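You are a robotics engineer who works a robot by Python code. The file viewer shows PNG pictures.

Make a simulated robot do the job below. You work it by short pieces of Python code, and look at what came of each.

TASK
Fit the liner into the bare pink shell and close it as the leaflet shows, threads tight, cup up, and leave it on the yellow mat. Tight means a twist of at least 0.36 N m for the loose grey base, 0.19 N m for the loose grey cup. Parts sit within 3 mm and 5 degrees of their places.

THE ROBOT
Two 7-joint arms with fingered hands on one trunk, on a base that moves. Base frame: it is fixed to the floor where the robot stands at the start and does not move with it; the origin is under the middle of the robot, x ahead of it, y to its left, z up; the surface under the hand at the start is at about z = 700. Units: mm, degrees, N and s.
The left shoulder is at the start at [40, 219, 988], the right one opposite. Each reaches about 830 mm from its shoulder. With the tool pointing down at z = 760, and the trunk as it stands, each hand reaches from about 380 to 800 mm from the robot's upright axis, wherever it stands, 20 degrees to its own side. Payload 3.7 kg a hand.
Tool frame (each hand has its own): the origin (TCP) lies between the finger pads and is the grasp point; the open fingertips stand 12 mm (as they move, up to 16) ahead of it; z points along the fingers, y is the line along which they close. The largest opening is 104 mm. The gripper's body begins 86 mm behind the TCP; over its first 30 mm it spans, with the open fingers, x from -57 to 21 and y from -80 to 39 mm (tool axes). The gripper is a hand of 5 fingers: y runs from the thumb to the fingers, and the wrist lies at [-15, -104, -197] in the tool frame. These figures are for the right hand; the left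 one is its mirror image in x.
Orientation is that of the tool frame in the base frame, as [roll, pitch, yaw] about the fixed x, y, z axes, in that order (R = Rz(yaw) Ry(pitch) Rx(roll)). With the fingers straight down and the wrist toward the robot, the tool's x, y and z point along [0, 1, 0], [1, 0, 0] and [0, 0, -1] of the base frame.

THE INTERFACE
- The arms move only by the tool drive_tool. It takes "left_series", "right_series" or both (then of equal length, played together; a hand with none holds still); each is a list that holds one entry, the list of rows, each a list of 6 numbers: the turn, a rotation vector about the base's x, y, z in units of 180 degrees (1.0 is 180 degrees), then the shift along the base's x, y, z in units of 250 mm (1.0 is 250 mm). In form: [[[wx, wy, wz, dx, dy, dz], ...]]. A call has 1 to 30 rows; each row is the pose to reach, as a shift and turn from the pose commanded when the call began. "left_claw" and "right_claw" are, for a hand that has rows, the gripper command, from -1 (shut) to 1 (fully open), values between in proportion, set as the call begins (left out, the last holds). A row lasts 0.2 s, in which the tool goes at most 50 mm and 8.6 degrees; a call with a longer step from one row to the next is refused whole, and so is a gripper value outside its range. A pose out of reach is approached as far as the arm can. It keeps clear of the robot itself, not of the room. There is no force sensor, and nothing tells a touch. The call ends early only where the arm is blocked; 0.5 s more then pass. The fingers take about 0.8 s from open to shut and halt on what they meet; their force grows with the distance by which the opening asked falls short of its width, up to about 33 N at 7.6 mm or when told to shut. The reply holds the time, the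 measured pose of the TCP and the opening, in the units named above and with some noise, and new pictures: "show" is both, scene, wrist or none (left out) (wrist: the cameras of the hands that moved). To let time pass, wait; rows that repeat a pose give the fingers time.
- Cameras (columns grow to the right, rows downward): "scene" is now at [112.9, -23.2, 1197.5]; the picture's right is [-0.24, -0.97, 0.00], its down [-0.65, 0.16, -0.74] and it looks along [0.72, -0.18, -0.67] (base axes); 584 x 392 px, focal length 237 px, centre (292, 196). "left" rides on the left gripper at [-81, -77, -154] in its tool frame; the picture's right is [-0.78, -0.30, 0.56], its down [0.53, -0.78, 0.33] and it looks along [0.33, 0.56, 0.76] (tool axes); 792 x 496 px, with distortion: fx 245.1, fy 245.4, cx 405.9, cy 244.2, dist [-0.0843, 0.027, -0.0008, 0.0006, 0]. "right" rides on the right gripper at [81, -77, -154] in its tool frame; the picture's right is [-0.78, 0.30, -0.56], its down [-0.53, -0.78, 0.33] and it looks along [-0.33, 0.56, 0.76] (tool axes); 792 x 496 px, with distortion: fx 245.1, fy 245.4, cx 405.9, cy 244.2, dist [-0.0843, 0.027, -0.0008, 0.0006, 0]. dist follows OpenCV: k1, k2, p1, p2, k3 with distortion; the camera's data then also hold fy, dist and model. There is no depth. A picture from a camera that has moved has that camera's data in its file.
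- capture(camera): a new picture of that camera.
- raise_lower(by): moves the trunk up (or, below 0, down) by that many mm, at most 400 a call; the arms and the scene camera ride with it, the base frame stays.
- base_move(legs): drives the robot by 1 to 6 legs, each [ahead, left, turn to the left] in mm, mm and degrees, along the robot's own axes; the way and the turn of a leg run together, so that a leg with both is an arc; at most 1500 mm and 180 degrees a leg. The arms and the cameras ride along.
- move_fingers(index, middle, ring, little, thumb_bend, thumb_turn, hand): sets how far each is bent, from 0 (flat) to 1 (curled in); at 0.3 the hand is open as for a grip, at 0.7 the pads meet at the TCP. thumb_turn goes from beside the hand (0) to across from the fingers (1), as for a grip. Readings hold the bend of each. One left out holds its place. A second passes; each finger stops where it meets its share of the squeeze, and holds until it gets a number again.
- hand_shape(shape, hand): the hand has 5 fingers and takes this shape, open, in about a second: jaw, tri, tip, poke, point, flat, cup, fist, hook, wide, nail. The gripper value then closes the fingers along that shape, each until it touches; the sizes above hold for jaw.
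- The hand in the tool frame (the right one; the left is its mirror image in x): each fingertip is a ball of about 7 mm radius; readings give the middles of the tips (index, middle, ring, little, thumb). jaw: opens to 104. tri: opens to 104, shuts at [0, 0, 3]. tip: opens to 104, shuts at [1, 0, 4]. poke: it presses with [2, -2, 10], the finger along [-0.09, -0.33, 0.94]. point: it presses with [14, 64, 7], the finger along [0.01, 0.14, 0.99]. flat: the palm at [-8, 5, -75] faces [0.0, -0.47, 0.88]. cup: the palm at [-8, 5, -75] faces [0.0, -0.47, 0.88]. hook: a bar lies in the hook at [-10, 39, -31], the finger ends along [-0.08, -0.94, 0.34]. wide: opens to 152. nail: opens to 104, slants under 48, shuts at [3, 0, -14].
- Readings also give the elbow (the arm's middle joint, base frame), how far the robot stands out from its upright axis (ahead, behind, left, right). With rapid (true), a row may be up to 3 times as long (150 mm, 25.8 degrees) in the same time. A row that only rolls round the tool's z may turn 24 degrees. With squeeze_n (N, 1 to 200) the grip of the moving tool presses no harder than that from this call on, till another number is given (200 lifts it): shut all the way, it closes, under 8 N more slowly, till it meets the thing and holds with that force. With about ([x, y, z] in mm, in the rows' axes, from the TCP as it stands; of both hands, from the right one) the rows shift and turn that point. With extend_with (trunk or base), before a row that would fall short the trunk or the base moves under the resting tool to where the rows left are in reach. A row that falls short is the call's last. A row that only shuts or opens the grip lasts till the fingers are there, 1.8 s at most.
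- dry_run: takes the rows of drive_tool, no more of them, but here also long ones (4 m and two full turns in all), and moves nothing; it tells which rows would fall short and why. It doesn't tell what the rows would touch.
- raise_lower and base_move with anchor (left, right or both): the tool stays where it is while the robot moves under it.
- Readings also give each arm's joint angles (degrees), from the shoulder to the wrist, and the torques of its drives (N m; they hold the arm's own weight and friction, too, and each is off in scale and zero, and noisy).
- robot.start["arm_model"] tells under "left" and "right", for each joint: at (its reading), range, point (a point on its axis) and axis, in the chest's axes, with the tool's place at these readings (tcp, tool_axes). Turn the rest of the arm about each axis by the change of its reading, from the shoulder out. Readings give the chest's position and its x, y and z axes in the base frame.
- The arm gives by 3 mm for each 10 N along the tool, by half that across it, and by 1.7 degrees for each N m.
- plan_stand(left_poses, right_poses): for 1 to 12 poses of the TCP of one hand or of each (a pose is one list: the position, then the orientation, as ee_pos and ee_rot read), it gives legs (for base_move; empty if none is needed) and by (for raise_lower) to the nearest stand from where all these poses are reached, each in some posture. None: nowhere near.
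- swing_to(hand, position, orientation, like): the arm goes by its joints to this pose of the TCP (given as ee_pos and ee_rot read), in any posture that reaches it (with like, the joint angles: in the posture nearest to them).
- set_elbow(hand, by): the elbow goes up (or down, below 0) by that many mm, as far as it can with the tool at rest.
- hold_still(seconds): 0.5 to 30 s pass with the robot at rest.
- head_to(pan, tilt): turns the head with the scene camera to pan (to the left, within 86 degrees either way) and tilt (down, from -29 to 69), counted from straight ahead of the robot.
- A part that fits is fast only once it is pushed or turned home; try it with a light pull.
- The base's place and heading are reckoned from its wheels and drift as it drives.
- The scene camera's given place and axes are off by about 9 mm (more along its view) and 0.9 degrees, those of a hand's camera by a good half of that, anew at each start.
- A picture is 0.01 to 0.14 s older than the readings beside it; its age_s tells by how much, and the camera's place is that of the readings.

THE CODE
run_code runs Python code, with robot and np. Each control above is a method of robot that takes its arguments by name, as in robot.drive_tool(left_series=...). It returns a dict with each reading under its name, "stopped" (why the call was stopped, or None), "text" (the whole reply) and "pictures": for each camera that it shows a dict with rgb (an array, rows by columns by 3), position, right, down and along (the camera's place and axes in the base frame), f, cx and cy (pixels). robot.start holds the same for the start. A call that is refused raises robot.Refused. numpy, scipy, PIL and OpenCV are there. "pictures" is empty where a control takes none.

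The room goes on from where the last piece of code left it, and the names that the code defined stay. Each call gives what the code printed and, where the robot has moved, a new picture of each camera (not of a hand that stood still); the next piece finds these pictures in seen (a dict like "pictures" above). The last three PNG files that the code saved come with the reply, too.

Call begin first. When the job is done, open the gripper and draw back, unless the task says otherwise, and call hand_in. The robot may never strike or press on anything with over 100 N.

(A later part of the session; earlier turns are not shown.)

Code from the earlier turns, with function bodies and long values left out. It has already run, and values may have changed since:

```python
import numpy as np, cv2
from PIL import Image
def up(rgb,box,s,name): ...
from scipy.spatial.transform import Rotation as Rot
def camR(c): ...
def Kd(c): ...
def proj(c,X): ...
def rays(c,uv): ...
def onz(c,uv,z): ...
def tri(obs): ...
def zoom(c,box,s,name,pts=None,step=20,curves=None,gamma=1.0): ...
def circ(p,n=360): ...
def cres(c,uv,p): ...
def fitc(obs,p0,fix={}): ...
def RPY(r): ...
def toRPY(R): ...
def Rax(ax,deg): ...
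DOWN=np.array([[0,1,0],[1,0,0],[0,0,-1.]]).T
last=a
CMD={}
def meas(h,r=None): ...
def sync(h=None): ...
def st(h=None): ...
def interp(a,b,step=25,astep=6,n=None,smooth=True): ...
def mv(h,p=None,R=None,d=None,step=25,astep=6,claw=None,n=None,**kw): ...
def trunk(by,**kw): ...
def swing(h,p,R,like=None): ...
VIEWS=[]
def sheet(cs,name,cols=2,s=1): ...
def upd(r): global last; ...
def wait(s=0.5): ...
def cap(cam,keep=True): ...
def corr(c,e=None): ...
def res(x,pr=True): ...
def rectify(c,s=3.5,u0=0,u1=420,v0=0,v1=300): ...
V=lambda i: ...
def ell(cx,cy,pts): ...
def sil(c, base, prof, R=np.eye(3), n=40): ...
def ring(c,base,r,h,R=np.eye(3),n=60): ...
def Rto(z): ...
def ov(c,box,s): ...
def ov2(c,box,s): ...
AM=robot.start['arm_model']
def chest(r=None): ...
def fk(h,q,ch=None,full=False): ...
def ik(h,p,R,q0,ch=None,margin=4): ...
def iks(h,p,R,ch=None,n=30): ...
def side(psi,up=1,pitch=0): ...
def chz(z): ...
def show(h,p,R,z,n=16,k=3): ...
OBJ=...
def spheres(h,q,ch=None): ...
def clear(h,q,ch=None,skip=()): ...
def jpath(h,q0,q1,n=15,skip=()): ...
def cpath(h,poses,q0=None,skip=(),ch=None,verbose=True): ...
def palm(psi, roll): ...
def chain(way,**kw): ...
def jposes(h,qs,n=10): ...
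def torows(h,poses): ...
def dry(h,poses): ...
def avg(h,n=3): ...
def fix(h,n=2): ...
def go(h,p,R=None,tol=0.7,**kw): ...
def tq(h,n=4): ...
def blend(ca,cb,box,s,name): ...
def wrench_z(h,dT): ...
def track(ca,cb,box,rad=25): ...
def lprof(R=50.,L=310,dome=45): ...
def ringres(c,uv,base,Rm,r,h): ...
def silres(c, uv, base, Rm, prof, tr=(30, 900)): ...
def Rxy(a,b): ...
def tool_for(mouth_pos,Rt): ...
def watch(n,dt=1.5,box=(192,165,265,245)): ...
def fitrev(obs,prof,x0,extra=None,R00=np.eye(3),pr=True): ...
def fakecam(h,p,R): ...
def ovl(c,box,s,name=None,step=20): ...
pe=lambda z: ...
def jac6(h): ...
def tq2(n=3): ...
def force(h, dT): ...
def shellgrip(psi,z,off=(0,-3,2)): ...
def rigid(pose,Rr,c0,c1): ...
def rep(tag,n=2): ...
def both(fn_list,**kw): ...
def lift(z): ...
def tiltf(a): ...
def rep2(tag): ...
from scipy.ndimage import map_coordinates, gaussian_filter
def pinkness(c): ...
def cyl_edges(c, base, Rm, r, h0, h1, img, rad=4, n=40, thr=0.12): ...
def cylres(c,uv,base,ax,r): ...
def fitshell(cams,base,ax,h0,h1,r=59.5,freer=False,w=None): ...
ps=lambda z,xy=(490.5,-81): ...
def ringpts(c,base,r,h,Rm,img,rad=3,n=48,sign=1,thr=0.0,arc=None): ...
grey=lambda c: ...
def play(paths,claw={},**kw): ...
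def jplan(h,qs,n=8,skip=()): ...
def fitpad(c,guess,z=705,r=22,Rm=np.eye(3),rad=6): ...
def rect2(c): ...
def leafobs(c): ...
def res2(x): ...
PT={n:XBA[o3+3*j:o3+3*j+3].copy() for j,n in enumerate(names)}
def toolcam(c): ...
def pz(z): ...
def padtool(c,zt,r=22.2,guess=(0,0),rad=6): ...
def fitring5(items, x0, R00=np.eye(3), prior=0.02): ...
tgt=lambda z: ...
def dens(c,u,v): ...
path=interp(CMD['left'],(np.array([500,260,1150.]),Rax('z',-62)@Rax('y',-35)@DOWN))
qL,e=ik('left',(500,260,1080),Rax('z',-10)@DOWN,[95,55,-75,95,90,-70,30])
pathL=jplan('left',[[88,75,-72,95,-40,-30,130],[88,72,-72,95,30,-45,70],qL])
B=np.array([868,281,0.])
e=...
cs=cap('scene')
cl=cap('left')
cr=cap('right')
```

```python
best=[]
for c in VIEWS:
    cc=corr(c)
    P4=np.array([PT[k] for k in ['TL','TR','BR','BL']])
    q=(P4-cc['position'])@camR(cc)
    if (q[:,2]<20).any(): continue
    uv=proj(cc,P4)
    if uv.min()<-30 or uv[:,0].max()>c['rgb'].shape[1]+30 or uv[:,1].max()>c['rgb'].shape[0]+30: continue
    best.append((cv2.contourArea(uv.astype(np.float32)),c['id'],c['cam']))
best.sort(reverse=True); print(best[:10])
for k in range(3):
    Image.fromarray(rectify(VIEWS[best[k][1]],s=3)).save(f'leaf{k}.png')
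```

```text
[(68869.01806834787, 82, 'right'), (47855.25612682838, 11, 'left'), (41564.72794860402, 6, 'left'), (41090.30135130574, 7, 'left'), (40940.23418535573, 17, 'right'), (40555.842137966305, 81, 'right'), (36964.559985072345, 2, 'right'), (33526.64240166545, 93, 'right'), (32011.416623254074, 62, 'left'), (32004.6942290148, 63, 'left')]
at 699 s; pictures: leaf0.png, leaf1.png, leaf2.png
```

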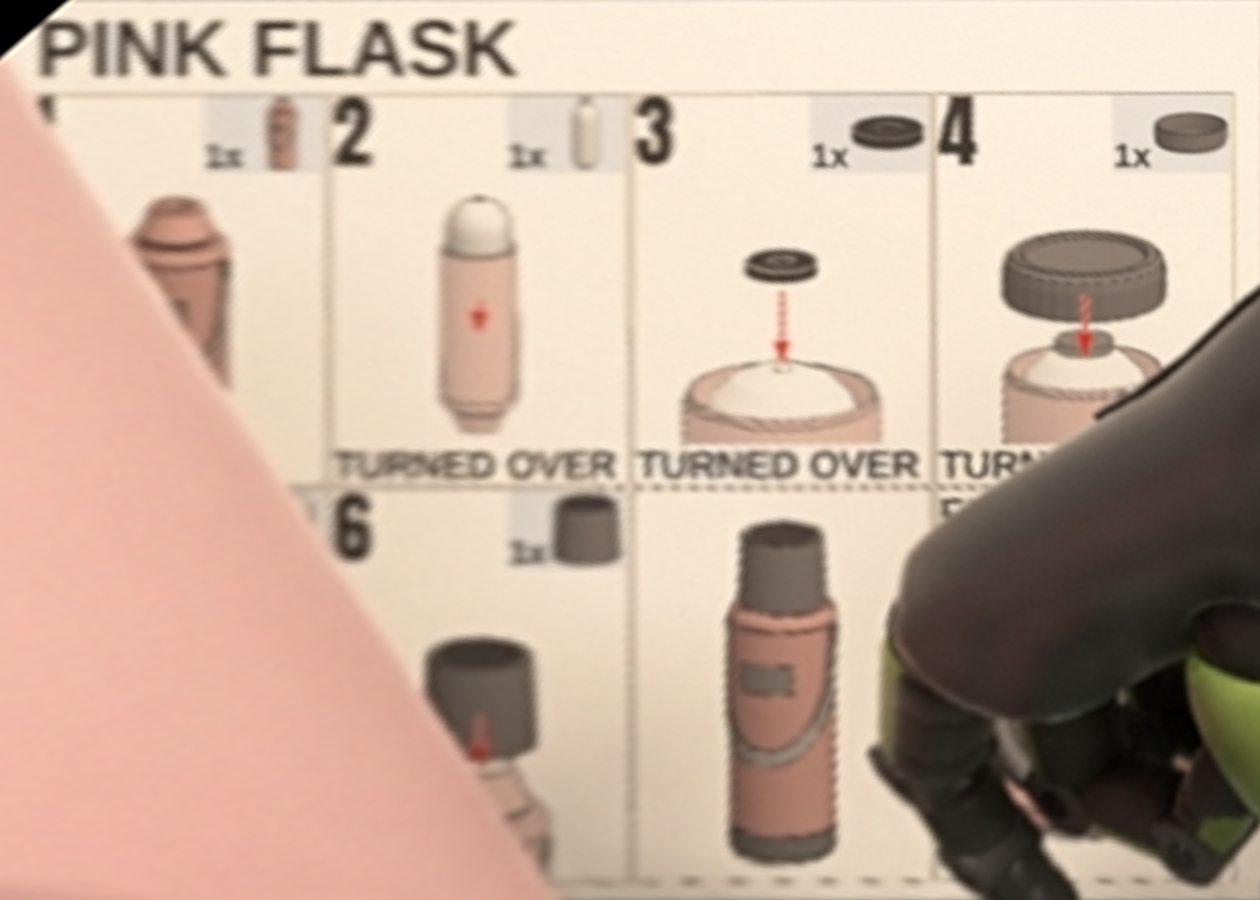

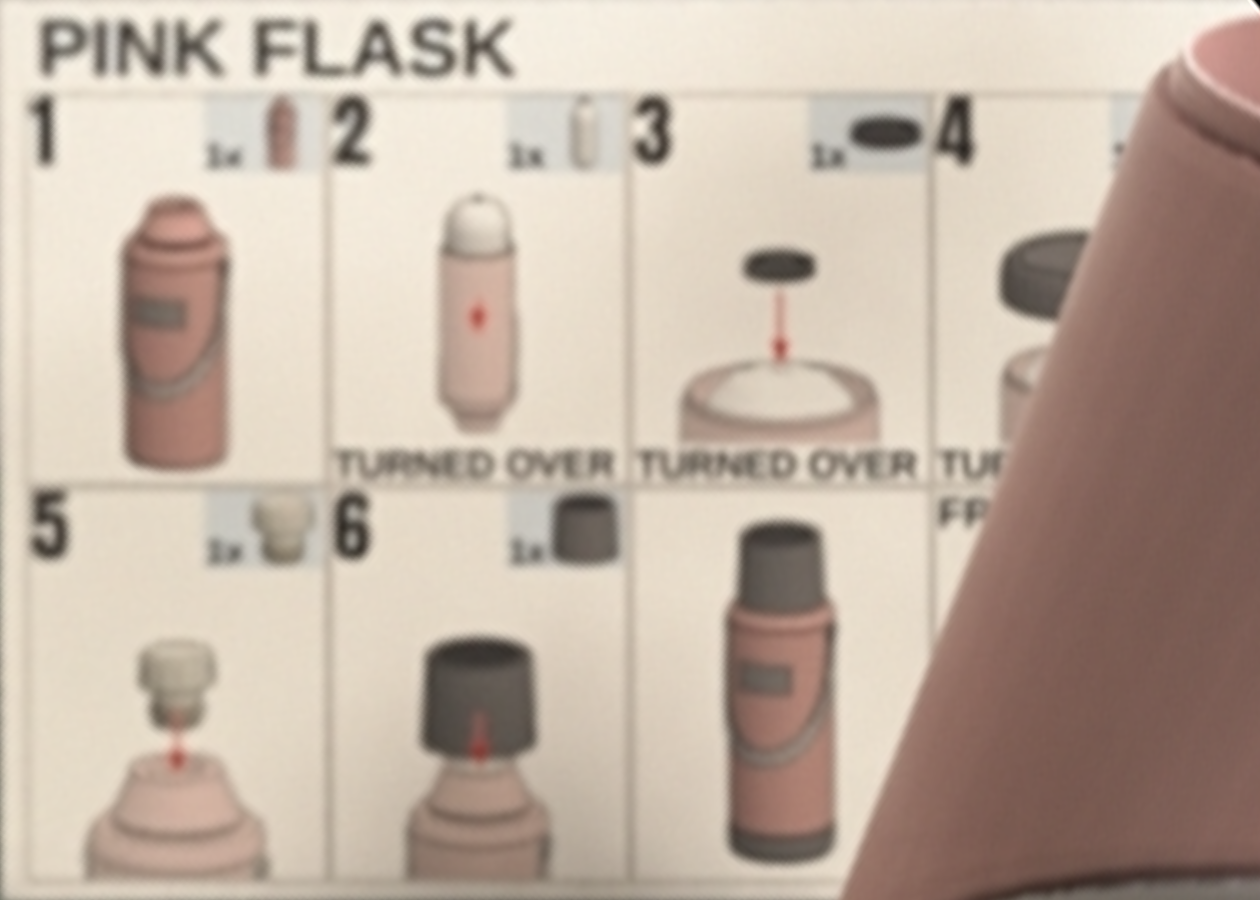

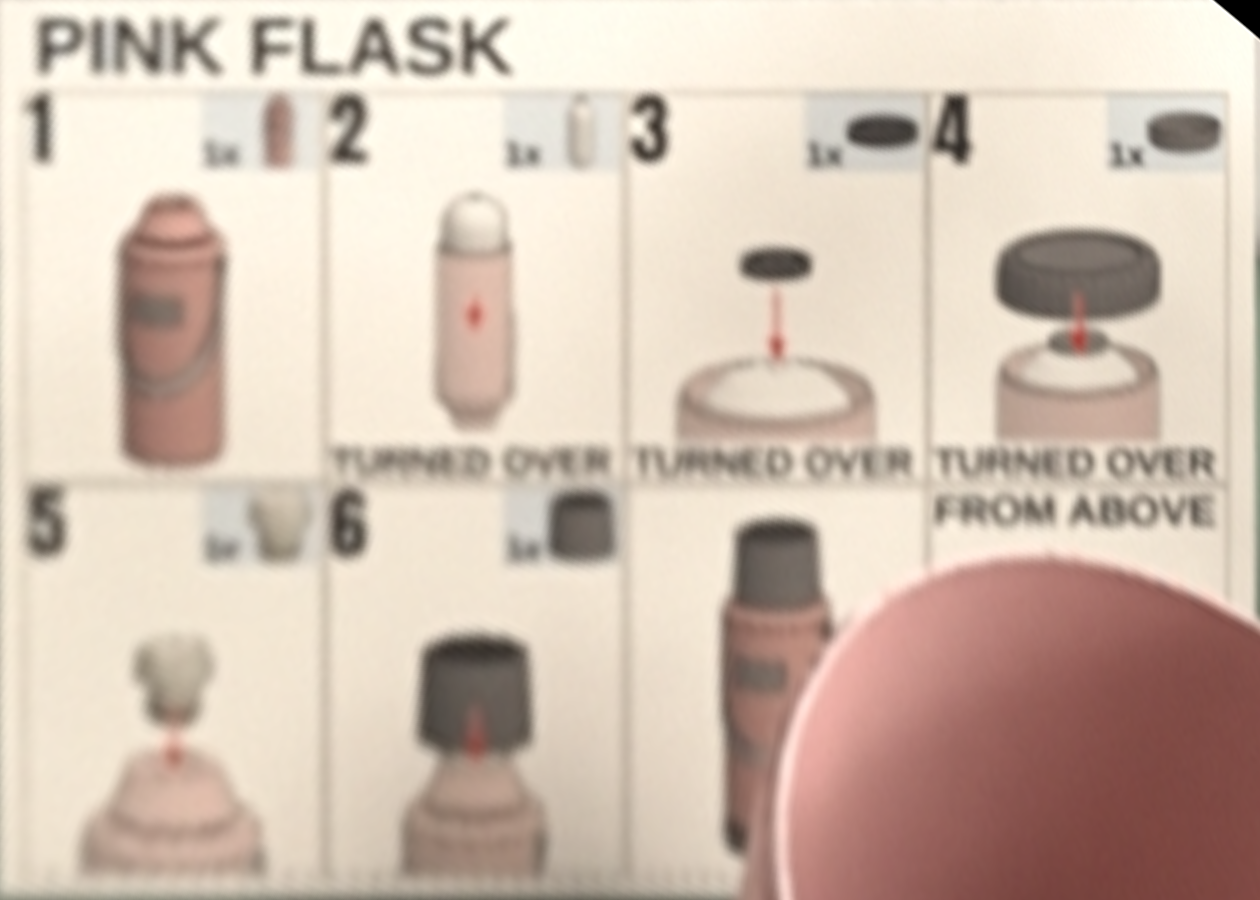

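```python
r=upd(robot.base_move(legs=[[110,30,0]])); print(r['stopped'],last['robot x, y, heading'],last['stands out'],last['chest position'])
sync()
cl=cap('left'); cr=cap('right'); cs=cap('scene'); sheet([cl,cr,cs],'s.png')
```

```text
None [107.7, 32.9, 0.0] [598.0, 345.0, 562.0, 594.0] [110.1, 31.3, 1160.0]
at 701 s; pictures: scene, right, left, s.png
```

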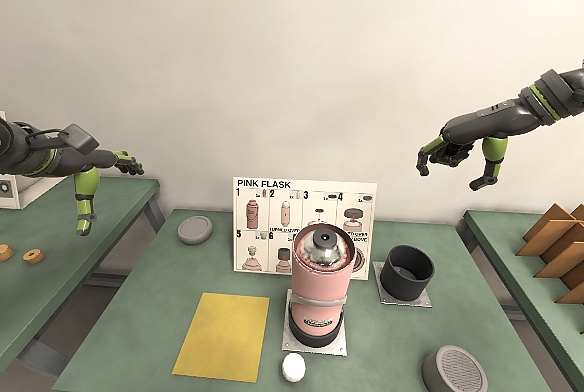

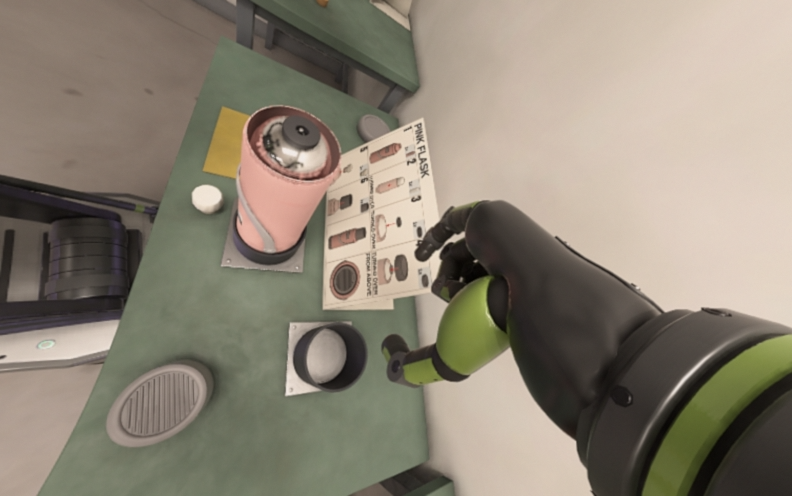

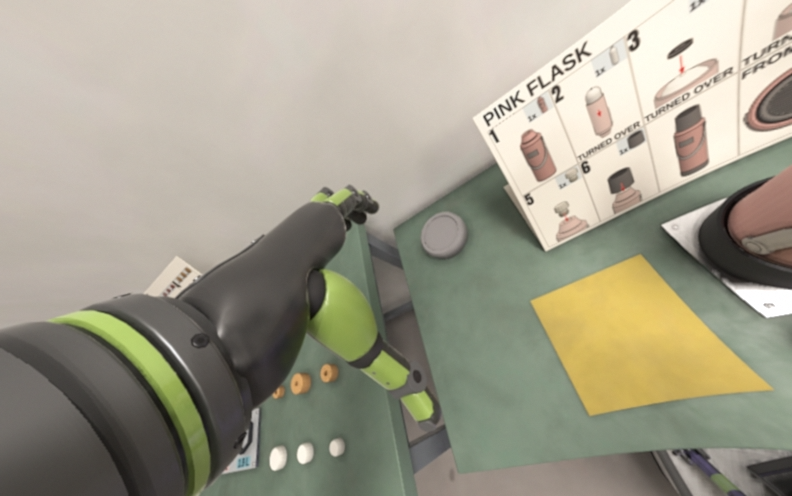

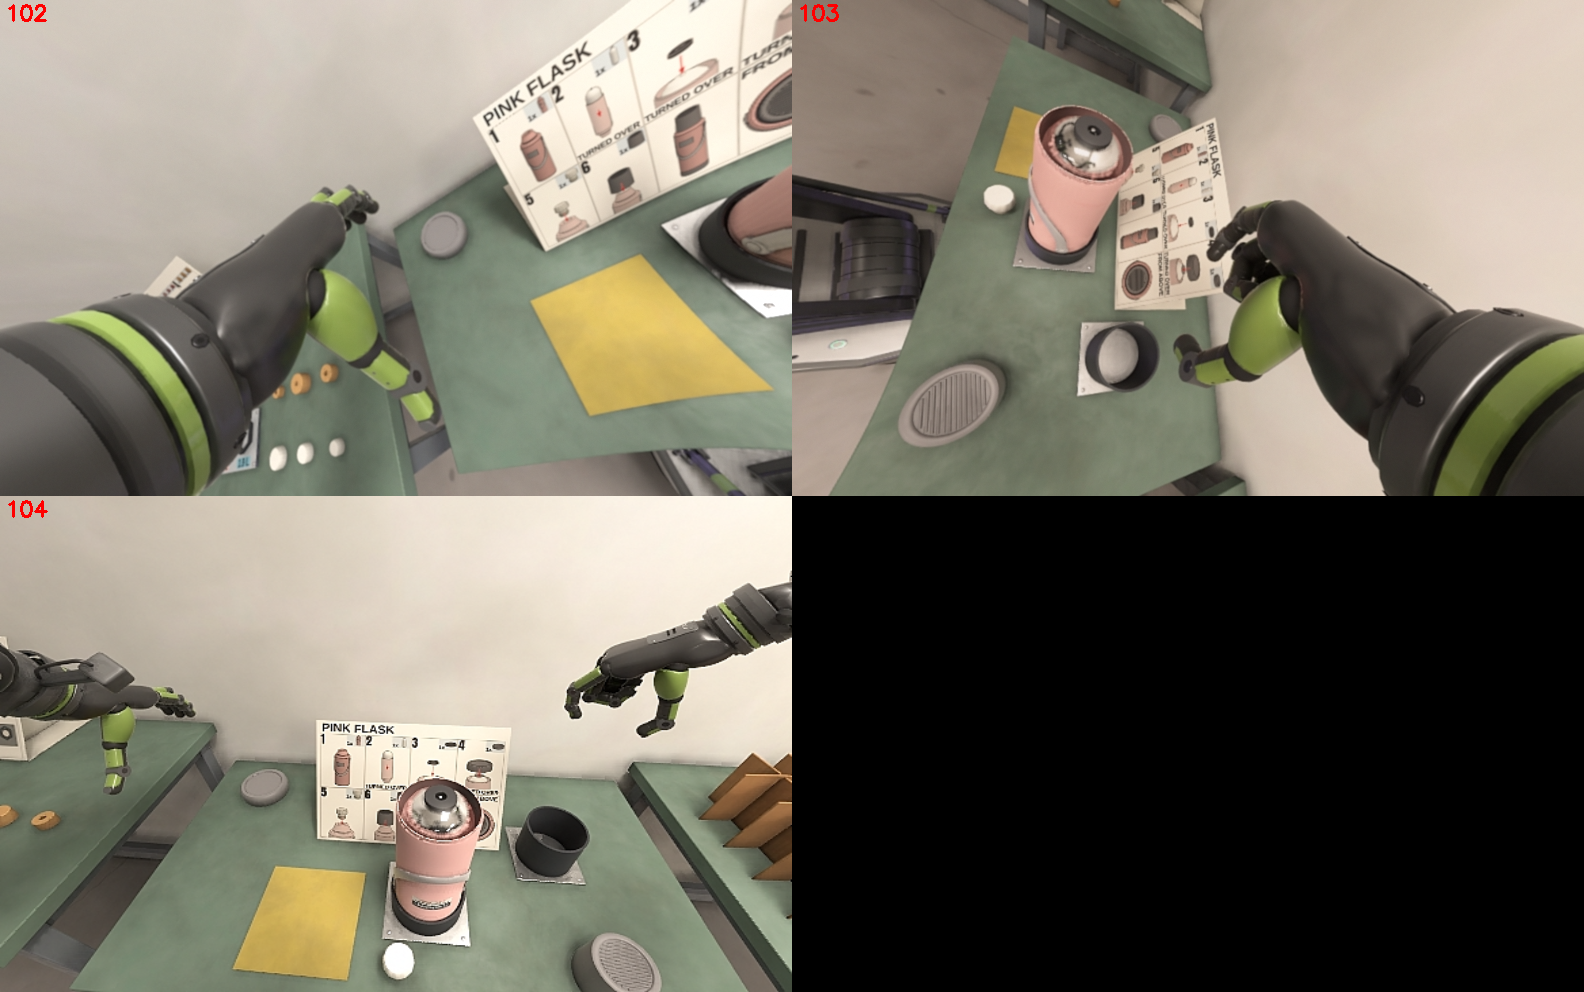

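```python
r=upd(robot.base_move(legs=[[78,18,0]])); print(r['stopped'],last['robot x, y, heading'],last['stands out'],last['chest position'])
sync()
cl=cap('left'); cr=cap('right'); cs=cap('scene')
for yaw in (0,-14,-30,15):
    R=Rax('z',yaw)@DOWN if False else Rot.from_euler('z',yaw,degrees=True).as_matrix()@DOWN
    cpath('left',chain([CMD['left'],((872,281,900),R),((872,281,715),R)]),skip=('base',))
c=corr(cl)
zoom(c,(380,180,560,320),6,'z.png',curves=[ring(c,(872,281,0),61.5,701.5),ring(c,(872,281,0),58,736)])
```

```text
None [185.2, 46.4, 0.1] [598.0, 345.0, 562.0, 594.0] [187.5, 47.6, 1160.1]
left end q [ 62.  18. -78.  32.  57. -34.  25.] margin (30, 4) ikerr 0.0 {'table': (13, 'thumb'), 'leaf': (59, 'cam'), 'base': (92, 'wrist')}
left end q [ 62.  16. -71.  24.  76. -33. -12.] margin (22, 4) ikerr 0.0 {'table': (13, 'thumb'), 'leaf': (76, 'cam'), 'base': (92, 'wrist')}
left end q [ 64.  10. -60.   8.  93. -39. -53.] margin (5, 4) ikerr 0.037 {'table': (14, 'thumb'), 'base': (94, 'wrist')}
left end q [ 63.  16. -81.  33.  44. -41.  51.] margin (31, 4) ikerr 0.0 {'table': (13, 'thumb'), 'leaf': (48, 'cam'), 'base': (92, 'wrist')}
at 703 s; pictures: scene, right, left, z.png
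```

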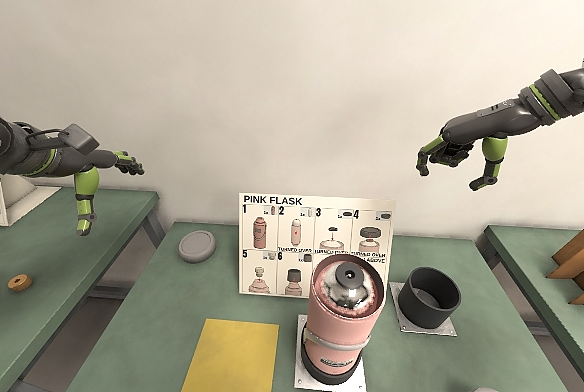

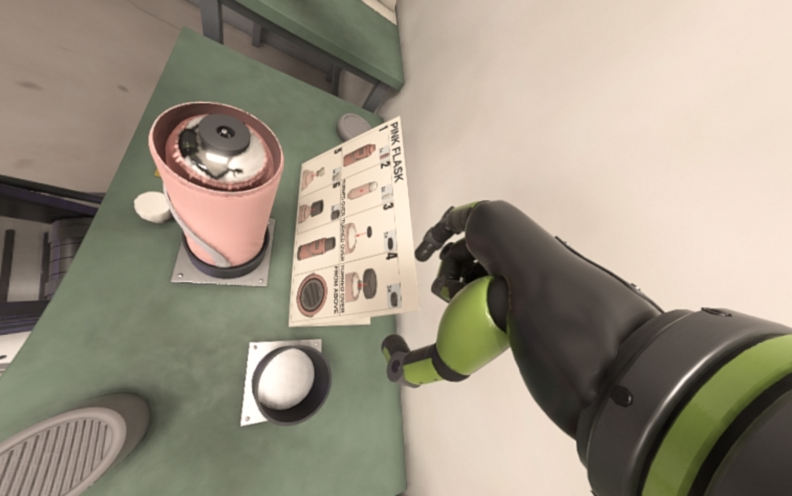

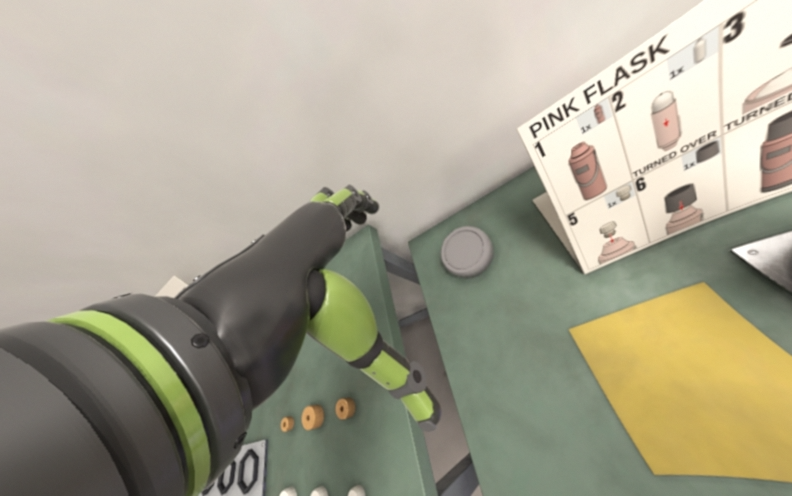

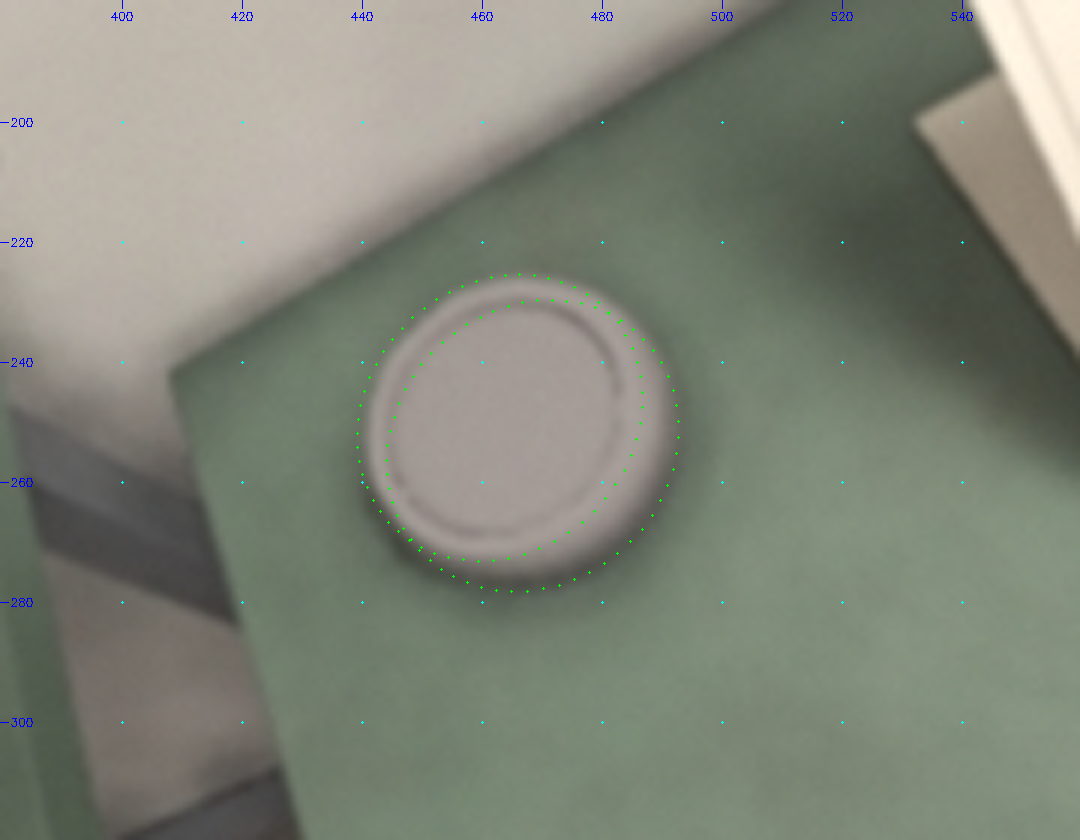

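```python
Rz=lambda a:Rot.from_euler('z',a,degrees=True).as_matrix()
Ry=lambda a:Rot.from_euler('y',a,degrees=True).as_matrix()
Rx=lambda a:Rot.from_euler('x',a,degrees=True).as_matrix()
OBJ['base']=(872,281,62,700,737)
trunk(-40); print(last['chest position'])
v1=((730,330,830),Rz(-14)@Ry(-25)@DOWN); v2=((850,300,820),Rz(-10)@DOWN)
q=cpath('left',chain([CMD['left'],v1,v2]))
for v in (v1,v2):
    fc=fakecam('left',*v); print(proj(fc,[872,281,720]),fc['position'])
```

```text
[188.2, 48.0, 1121.4]
left end q [ 76.  38. -85.  64.  68. -47.  23.] margin (28, 4) ikerr 0.0 {'table': (95, 'thumb'), 'base': (81, 'fing')}
[[456.79 252.93]] [579.54 284.03 937.03]
[[459.26 280.68]] [760.1 233.6 974. ]
at 704 s; pictures: scene, right, left
```

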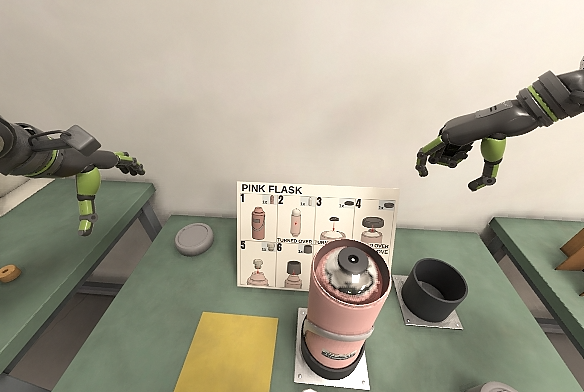

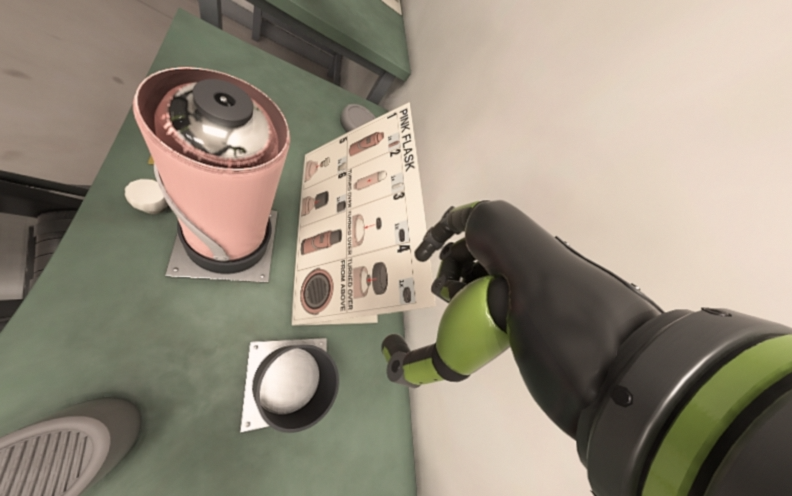

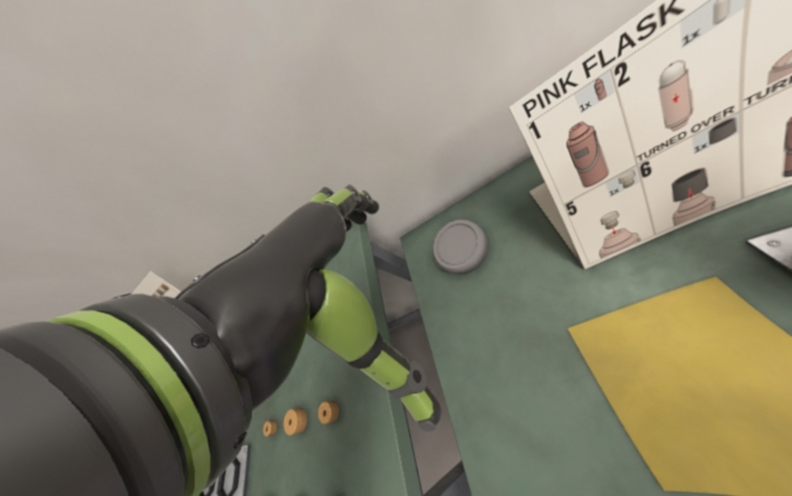

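```python
mv('left',*v1); wait(0.5); b1=cap('left')
mv('left',*v2); wait(0.5); b2=cap('left'); st('left')
ims=[]
for c in (b1,b2):
    c=corr(c); u=proj(c,[872,281,720])[0]
    ims.append(zoom(c,(u[0]-70,u[1]-70,u[0]+70,u[1]+70),6,None,curves=[ring(c,(872,281,0),61.5,701.5),ring(c,(872,281,0),58,736)]))
Image.fromarray(np.hstack(ims)).save('z.png')
```

```text
left pos [848.8 300.1 819. ] rpy [179.9   0.   80.1] w 152.0 err [-1.2  0.1 -1. ] [-0.02 -0.1   0.1 ] 
   q [75.3, 38.3, -82.7, 65.6, 66.7, -48.4, 22.8] tq [15.63, 2.57, 6.31, 2.91, -0.22, 1.08, -0.01] bend [0.14, 0.16, 0.13, 0.0, 0.0, 1.0] elbow [477.4, 448.3, 1053.0]
at 710 s; pictures: scene, left, z.png
```

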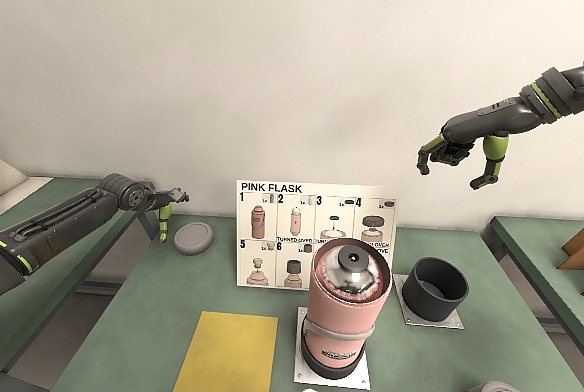

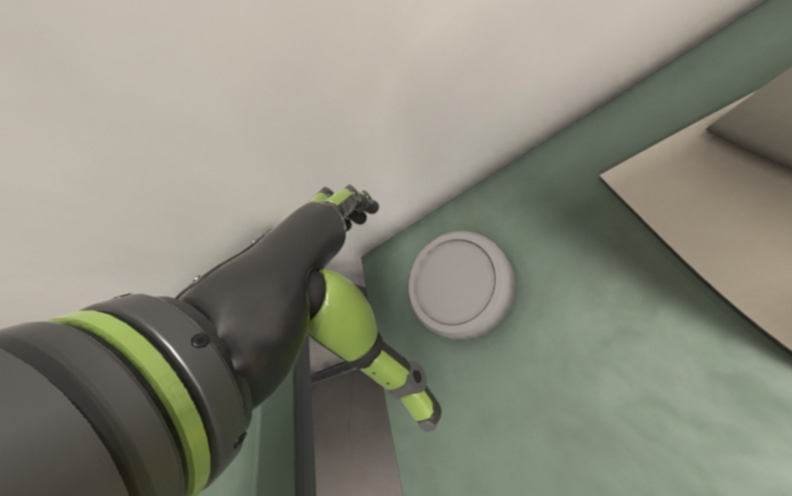

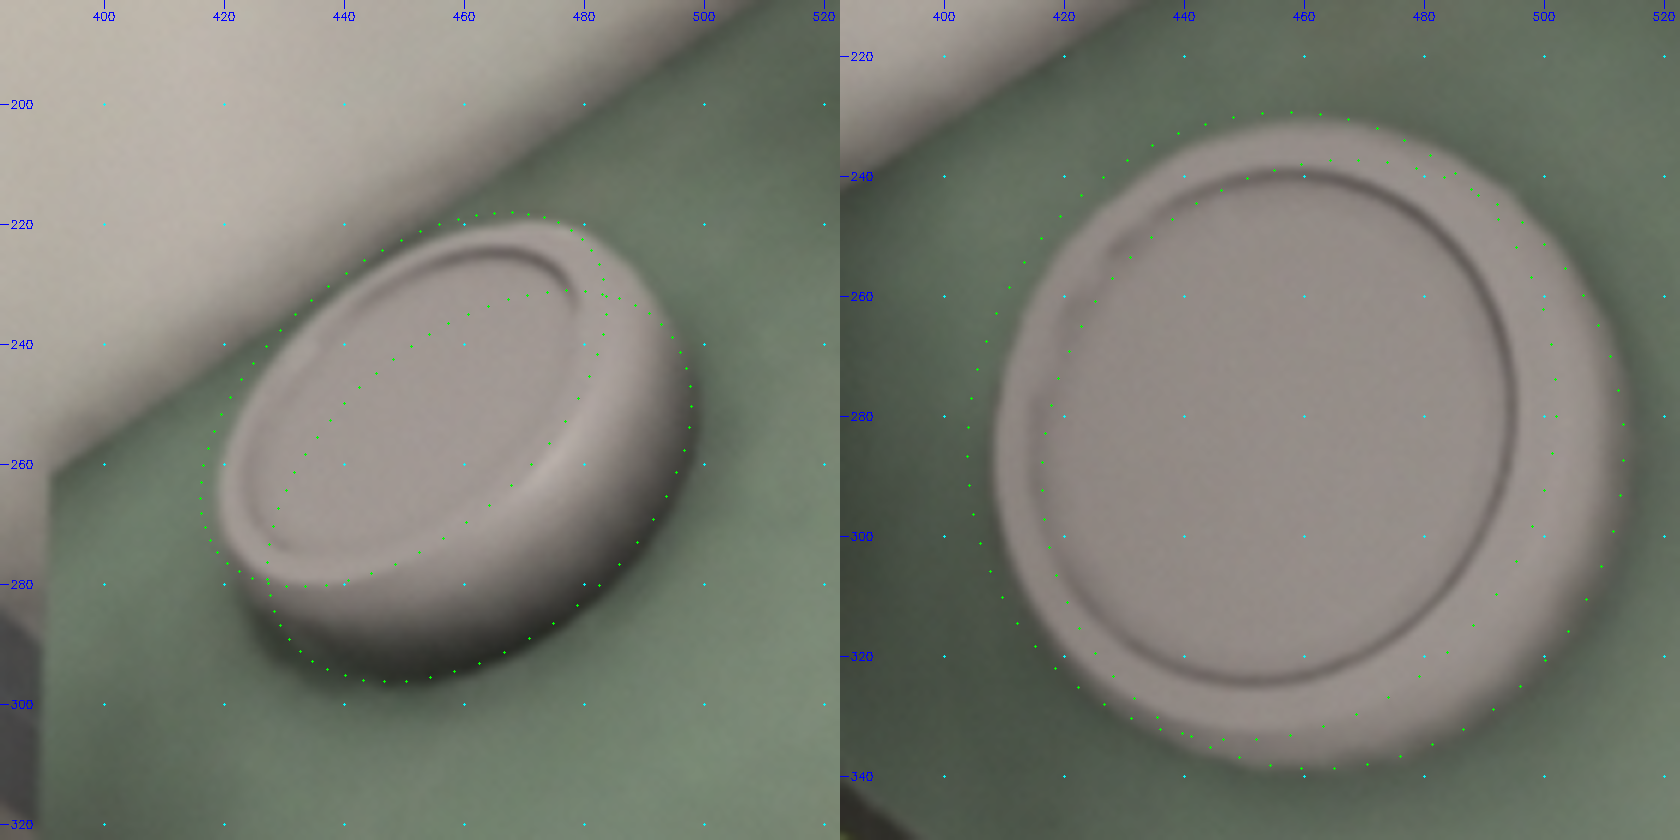

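```python
def valley(c,base,r,h,Rm=np.eye(3),rad=3,n=48,thr=4):
    img=cv2.GaussianBlur(c['rgb'].astype(np.float32).mean(2),(0,0),0.6)
    uv=ring(c,base,r,h,Rm,n); T=np.roll(uv,-1,0)-np.roll(uv,1,0); N=np.c_[T[:,1],-T[:,0]]; N/=np.linalg.norm(N,axis=1)[:,None]
    t=np.arange(-rad,rad+.01,.1); out=[]
    for u,nn in zip(uv,N):
        f=lambda s:map_coordinates(img,[u[1]+(t+s)*nn[1],u[0]+(t+s)*nn[0]],order=3,prefilter=False)
        g=np.minimum(f(-2.2),f(2.2))-f(0); j=g.argmax()
        if g[j]>thr and 2<j<len(t)-3:
            g2=(f(-2.2)+f(2.2))/2-f(0); k=max(j-8,0)+g2[max(j-8,0):j+9].argmax(); out.append(u+t[k]*nn)
    return np.array(out)
c1,c2=corr(b1),corr(b2)
o1=[(445,229),(455,225.5),(465,224.3),(474,226.5),(478.5,232),(423.5,262),(425,270),(430,275),(430,245)]
o2=[(457,239.5),(470,242),(485,253),(495,278),(490,302),(475,319),(452,324.5),(433,320),(420,307),(415,285),(428,253),(440,244)]
p,rms=fitc([(c1,o1),(c2,o2)],[872,281,732,50]); print(p,rms)
for it in range(2):
    a1=valley(c1,(p[0],p[1],0),p[3],p[2],thr=3); a2=valley(c2,(p[0],p[1],0),p[3],p[2],thr=3)
    p,rms=fitc([(c1,a1),(c2,a2)],p); print(p,rms,len(a1),len(a2))
BP=p
ims=[]
for c in (c1,c2):
    u=proj(c,[872,281,720])[0]
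    ims.append(zoom(c,(u[0]-70,u[1]-70,u[0]+70,u[1]+70),6,None,curves=[ring(c,(p[0],p[1],0),p[3],p[2]),ring(c,(p[0],p[1],0),61.5,701.5),ring(c,(p[0],p[1],0),61.5,724)]))
Image.fromarray(np.hstack(ims)).save('z.png')
```

```text
[867.75 279.37 734.74  47.22] 0.6377798682073705
[869.45 279.34 732.19  46.8 ] 0.41458931599242266 29 47
[869.62 279.34 731.82  46.86] 0.481849006474264 30 47
at 710 s; pictures: z.png
```

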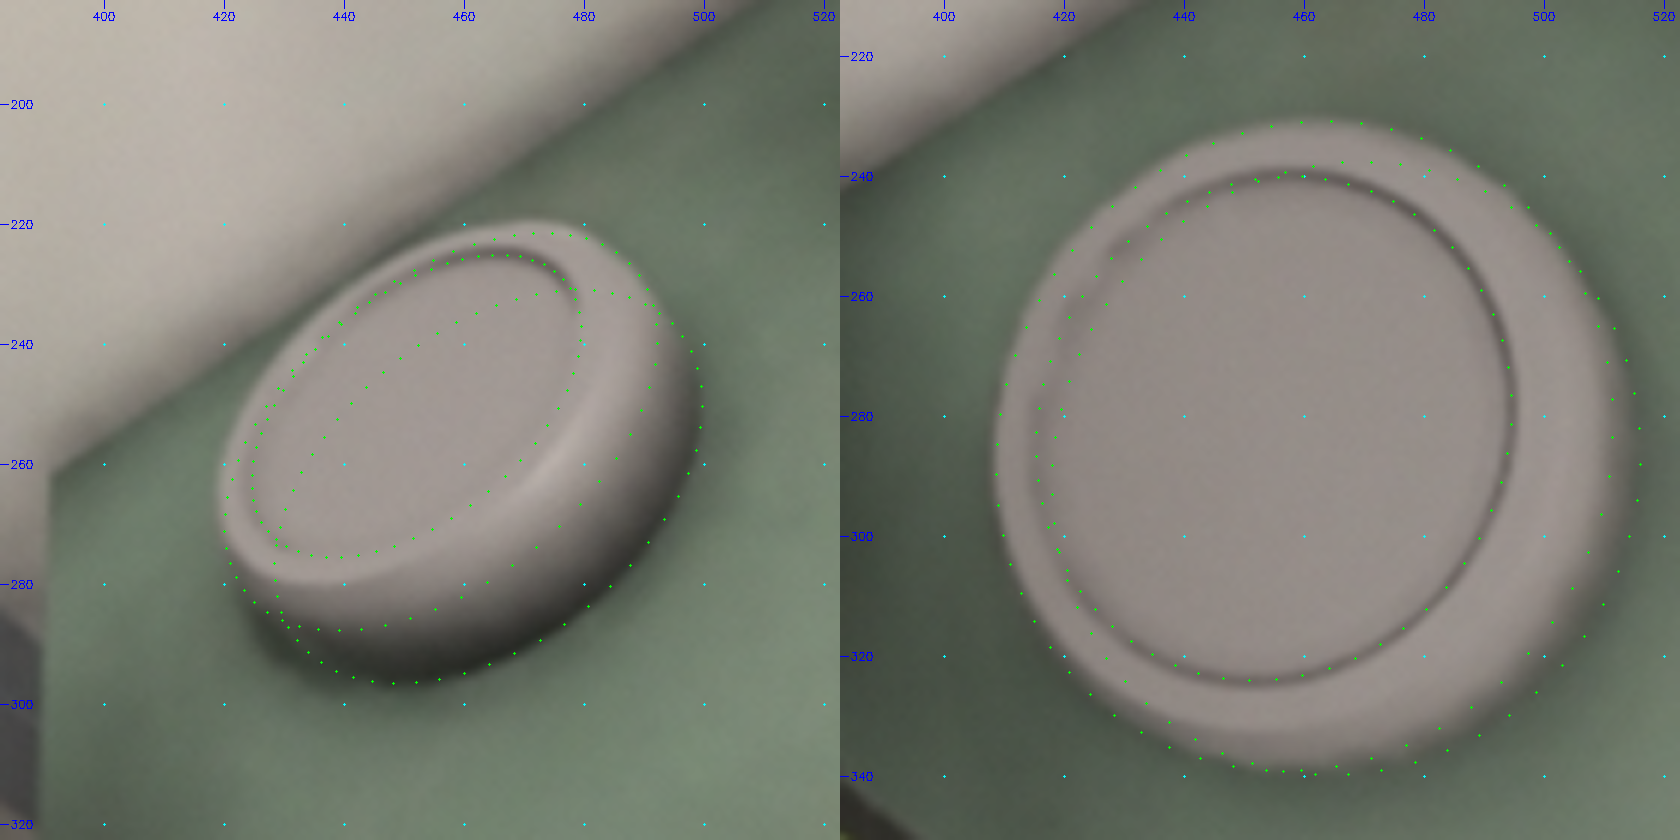

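```python
BC=np.array([869.5,279.3,0]); Rg=Rz(-10)@DOWN
pg=BC-Rg@np.array([6,-1,0])
cpath('left',chain([CMD['left'],(pg+[0,0,770],Rg),(pg+[0,0,712],Rg)]),skip=('base',))
go('left',pg+[0,0,770],Rg); b3=cap('left')
c=corr(b3); a=valley(c,(BP[0],BP[1],0),BP[3],BP[2],thr=3,rad=4); print(fitc([(c,a)],BP,fix={3:46.9}),fitc([(c,a)],BP,fix={2:732.5}),len(a))
st('left')
```

```text
left end q [ 67.  24. -83.  42.  68. -36.  15.] margin (40, 4) ikerr 0.0 {'table': (10, 'thumb'), 'leaf': (62, 'cam'), 'base': (77, 'wrist')}
(array([868.29, 279.91, 732.03,  46.9 ]), np.float64(0.4007499958448468)) (array([868.06, 279.72, 732.5 ,  46.79]), np.float64(0.4007499959009071)) 38
left pos [869.1 273.1 770. ] rpy [179.9   0.   80.1] w 152.0 err [0.   0.05 0.  ] [-0. -0.  0.] 
   q [71.5, 29.1, -83.7, 52.8, 66.3, -42.4, 20.4] tq [16.04, 1.89, 5.22, 2.9, -0.16, 1.03, -0.08] bend [0.14, 0.16, 0.13, 0.0, 0.0, 1.0] elbow [498.1, 405.1, 1030.8]
at 715 s; pictures: scene, left
```

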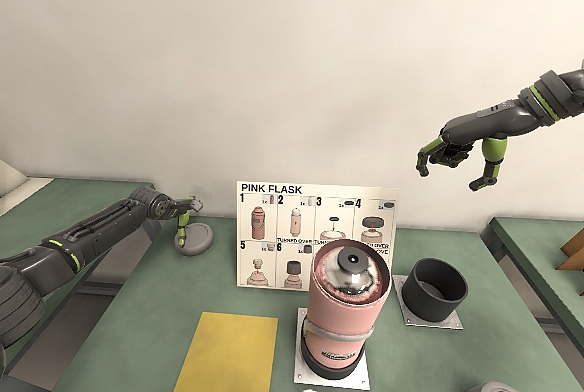

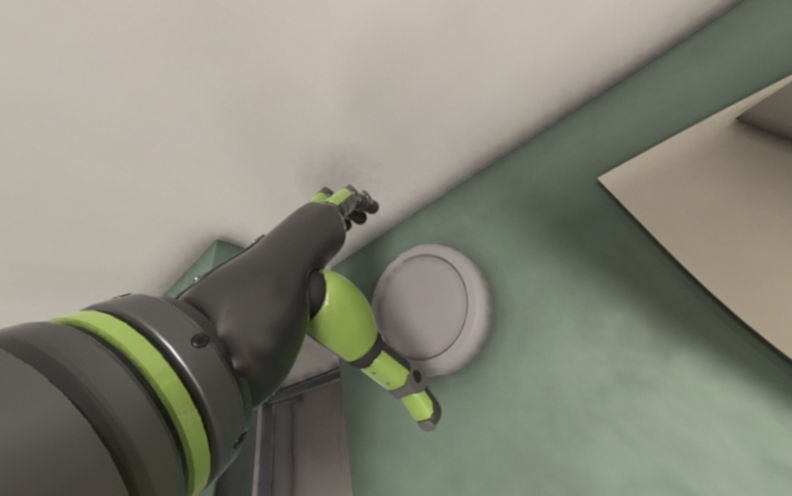

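```python
BC=np.array([868.7,279.7,0]); pg=BC-Rg@np.array([6,-1,0])
T0=tq('left',2)
mv('left',pg+[0,0,740],Rg,claw=0.88,step=12); print(last['left_width'],last['left_fingertips'])
mv('left',pg+[0,0,713],Rg,step=8); T1=tq('left',2); print(force('left',T1-T0)); st('left'); print(last['left_fingertips'])
b4=cap('left'); c=corr(b4); a=valley(c,(BC[0],BC[1],0),BP[3],BP[2],thr=3,rad=4); print(fitc([(c,a)],BP,fix={3:46.9}),len(a))
zoom(b4,(280,160,520,460),3,'z.png',pts=a,step=0)
```

```text
142.2 [[-5.4, 77.8, -9.9], [11.0, 79.0, -9.3], [27.2, 79.7, -13.5], [45.5, 74.5, -33.4], [0.5, -79.6, -9.5]]
[ 0.66 -0.15 -0.96]
left pos [868.  272.6 713.6] rpy [179.9   0.   80.1] w 142.2 err [-0.64 -1.02  0.6 ] [-0.02 -0.1   0.1 ] 
   q [66.2, 24.3, -82.5, 43.3, 67.2, -36.1, 15.3] tq [16.25, 2.36, 4.27, 2.64, -0.11, 1.11, -0.02] bend [0.18, 0.19, 0.16, 0.04, 0.0, 1.0] elbow [498.3, 381.7, 1000.8]
[[-5.4, 77.8, -9.9], [11.0, 79.0, -9.3], [27.2, 79.7, -13.5], [45.5, 74.5, -33.4], [0.1, -79.2, -10.3]]
(array([869.43, 280.06, 730.06,  46.9 ]), np.float64(0.8299933630267985)) 22
at 719 s; pictures: scene, left, z.png
```

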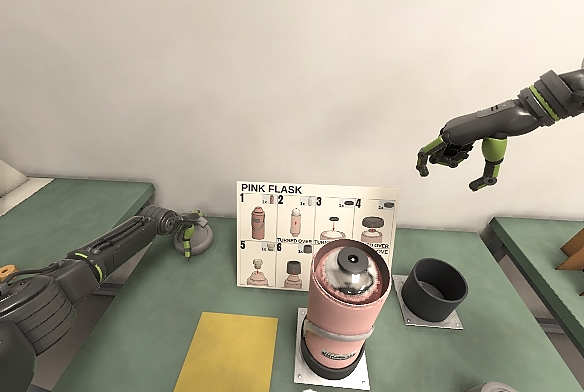

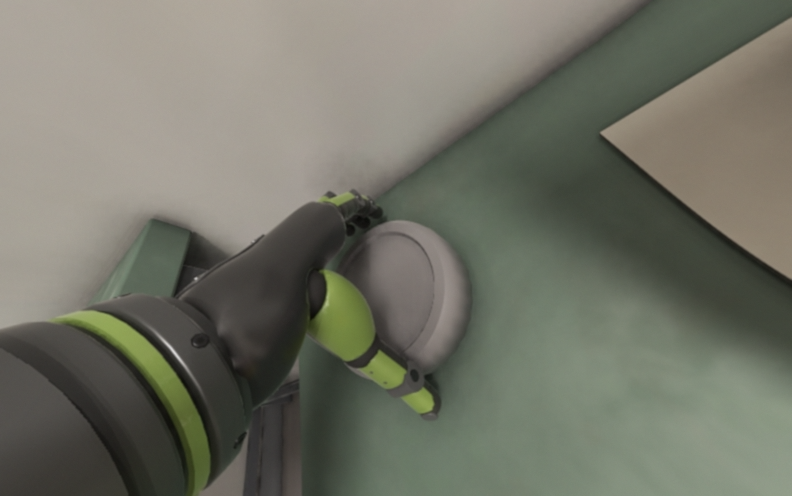

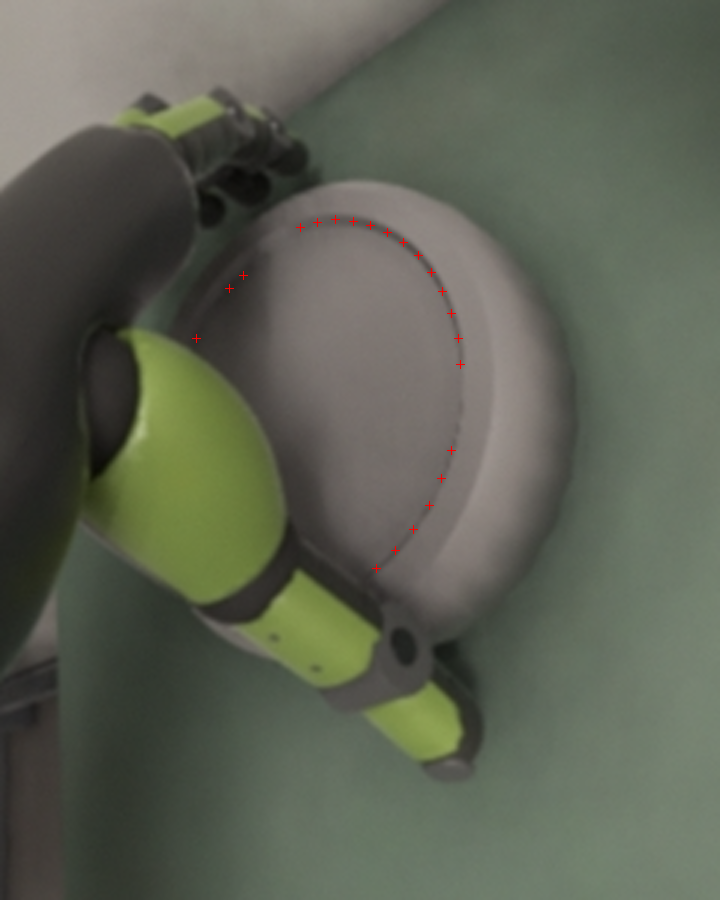

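```python
mv('left',pg+[0.5,0.7,710.5],Rg,n=2,claw=0.76,squeeze_n=200); print(last['left_width'],last['left_fingertips'],last['left_bend'])
b5=cap('left')
upd(robot.move_fingers(hand='left',index=0.6,middle=0.6,ring=0.6,thumb_bend=0.6)); wait(0.5)
print(last['left_width'],last['left_fingertips'],last['left_bend']); T2=tq('left',2); print(force('left',T2-T1)); st('left')
b6=cap('left')
Image.fromarray(np.hstack([zoom(b,(280,160,520,460),3,None,step=0) for b in (b5,b6)])).save('z.png')
```

```text
134.6 [[-6.1, 72.3, -6.5], [11.3, 72.3, -5.9], [27.2, 72.6, -7.6], [42.6, 67.5, -28.4], [-0.1, -68.2, -4.2]] [0.22, 0.22, 0.22, 0.15, 0.01, 1.0]
117.6 [[-7.8, 61.6, 0.0], [12.8, 62.2, 0.5], [34.4, 58.1, -1.0], [44.9, 70.9, -30.6], [13.7, -70.1, -6.1]] [0.31, 0.29, 0.31, 0.11, 0.0, 1.0]
[-1.34  0.99 -2.42]
left pos [870.5 273.3 711.5] rpy [179.7   0.1  79.9] w 117.6 err [ 1.36 -1.02  1.  ] [-0.15 -0.28 -0.1 ] 
   q [66.0, 23.8, -82.1, 41.8, 68.0, -35.6, 13.6] tq [14.41, 2.67, 3.54, 2.06, -0.21, 0.51, -0.11] bend [0.31, 0.29, 0.31, 0.11, 0.0, 1.0] elbow [497.1, 381.0, 1000.6]
at 723 s; pictures: scene, left, z.png
```

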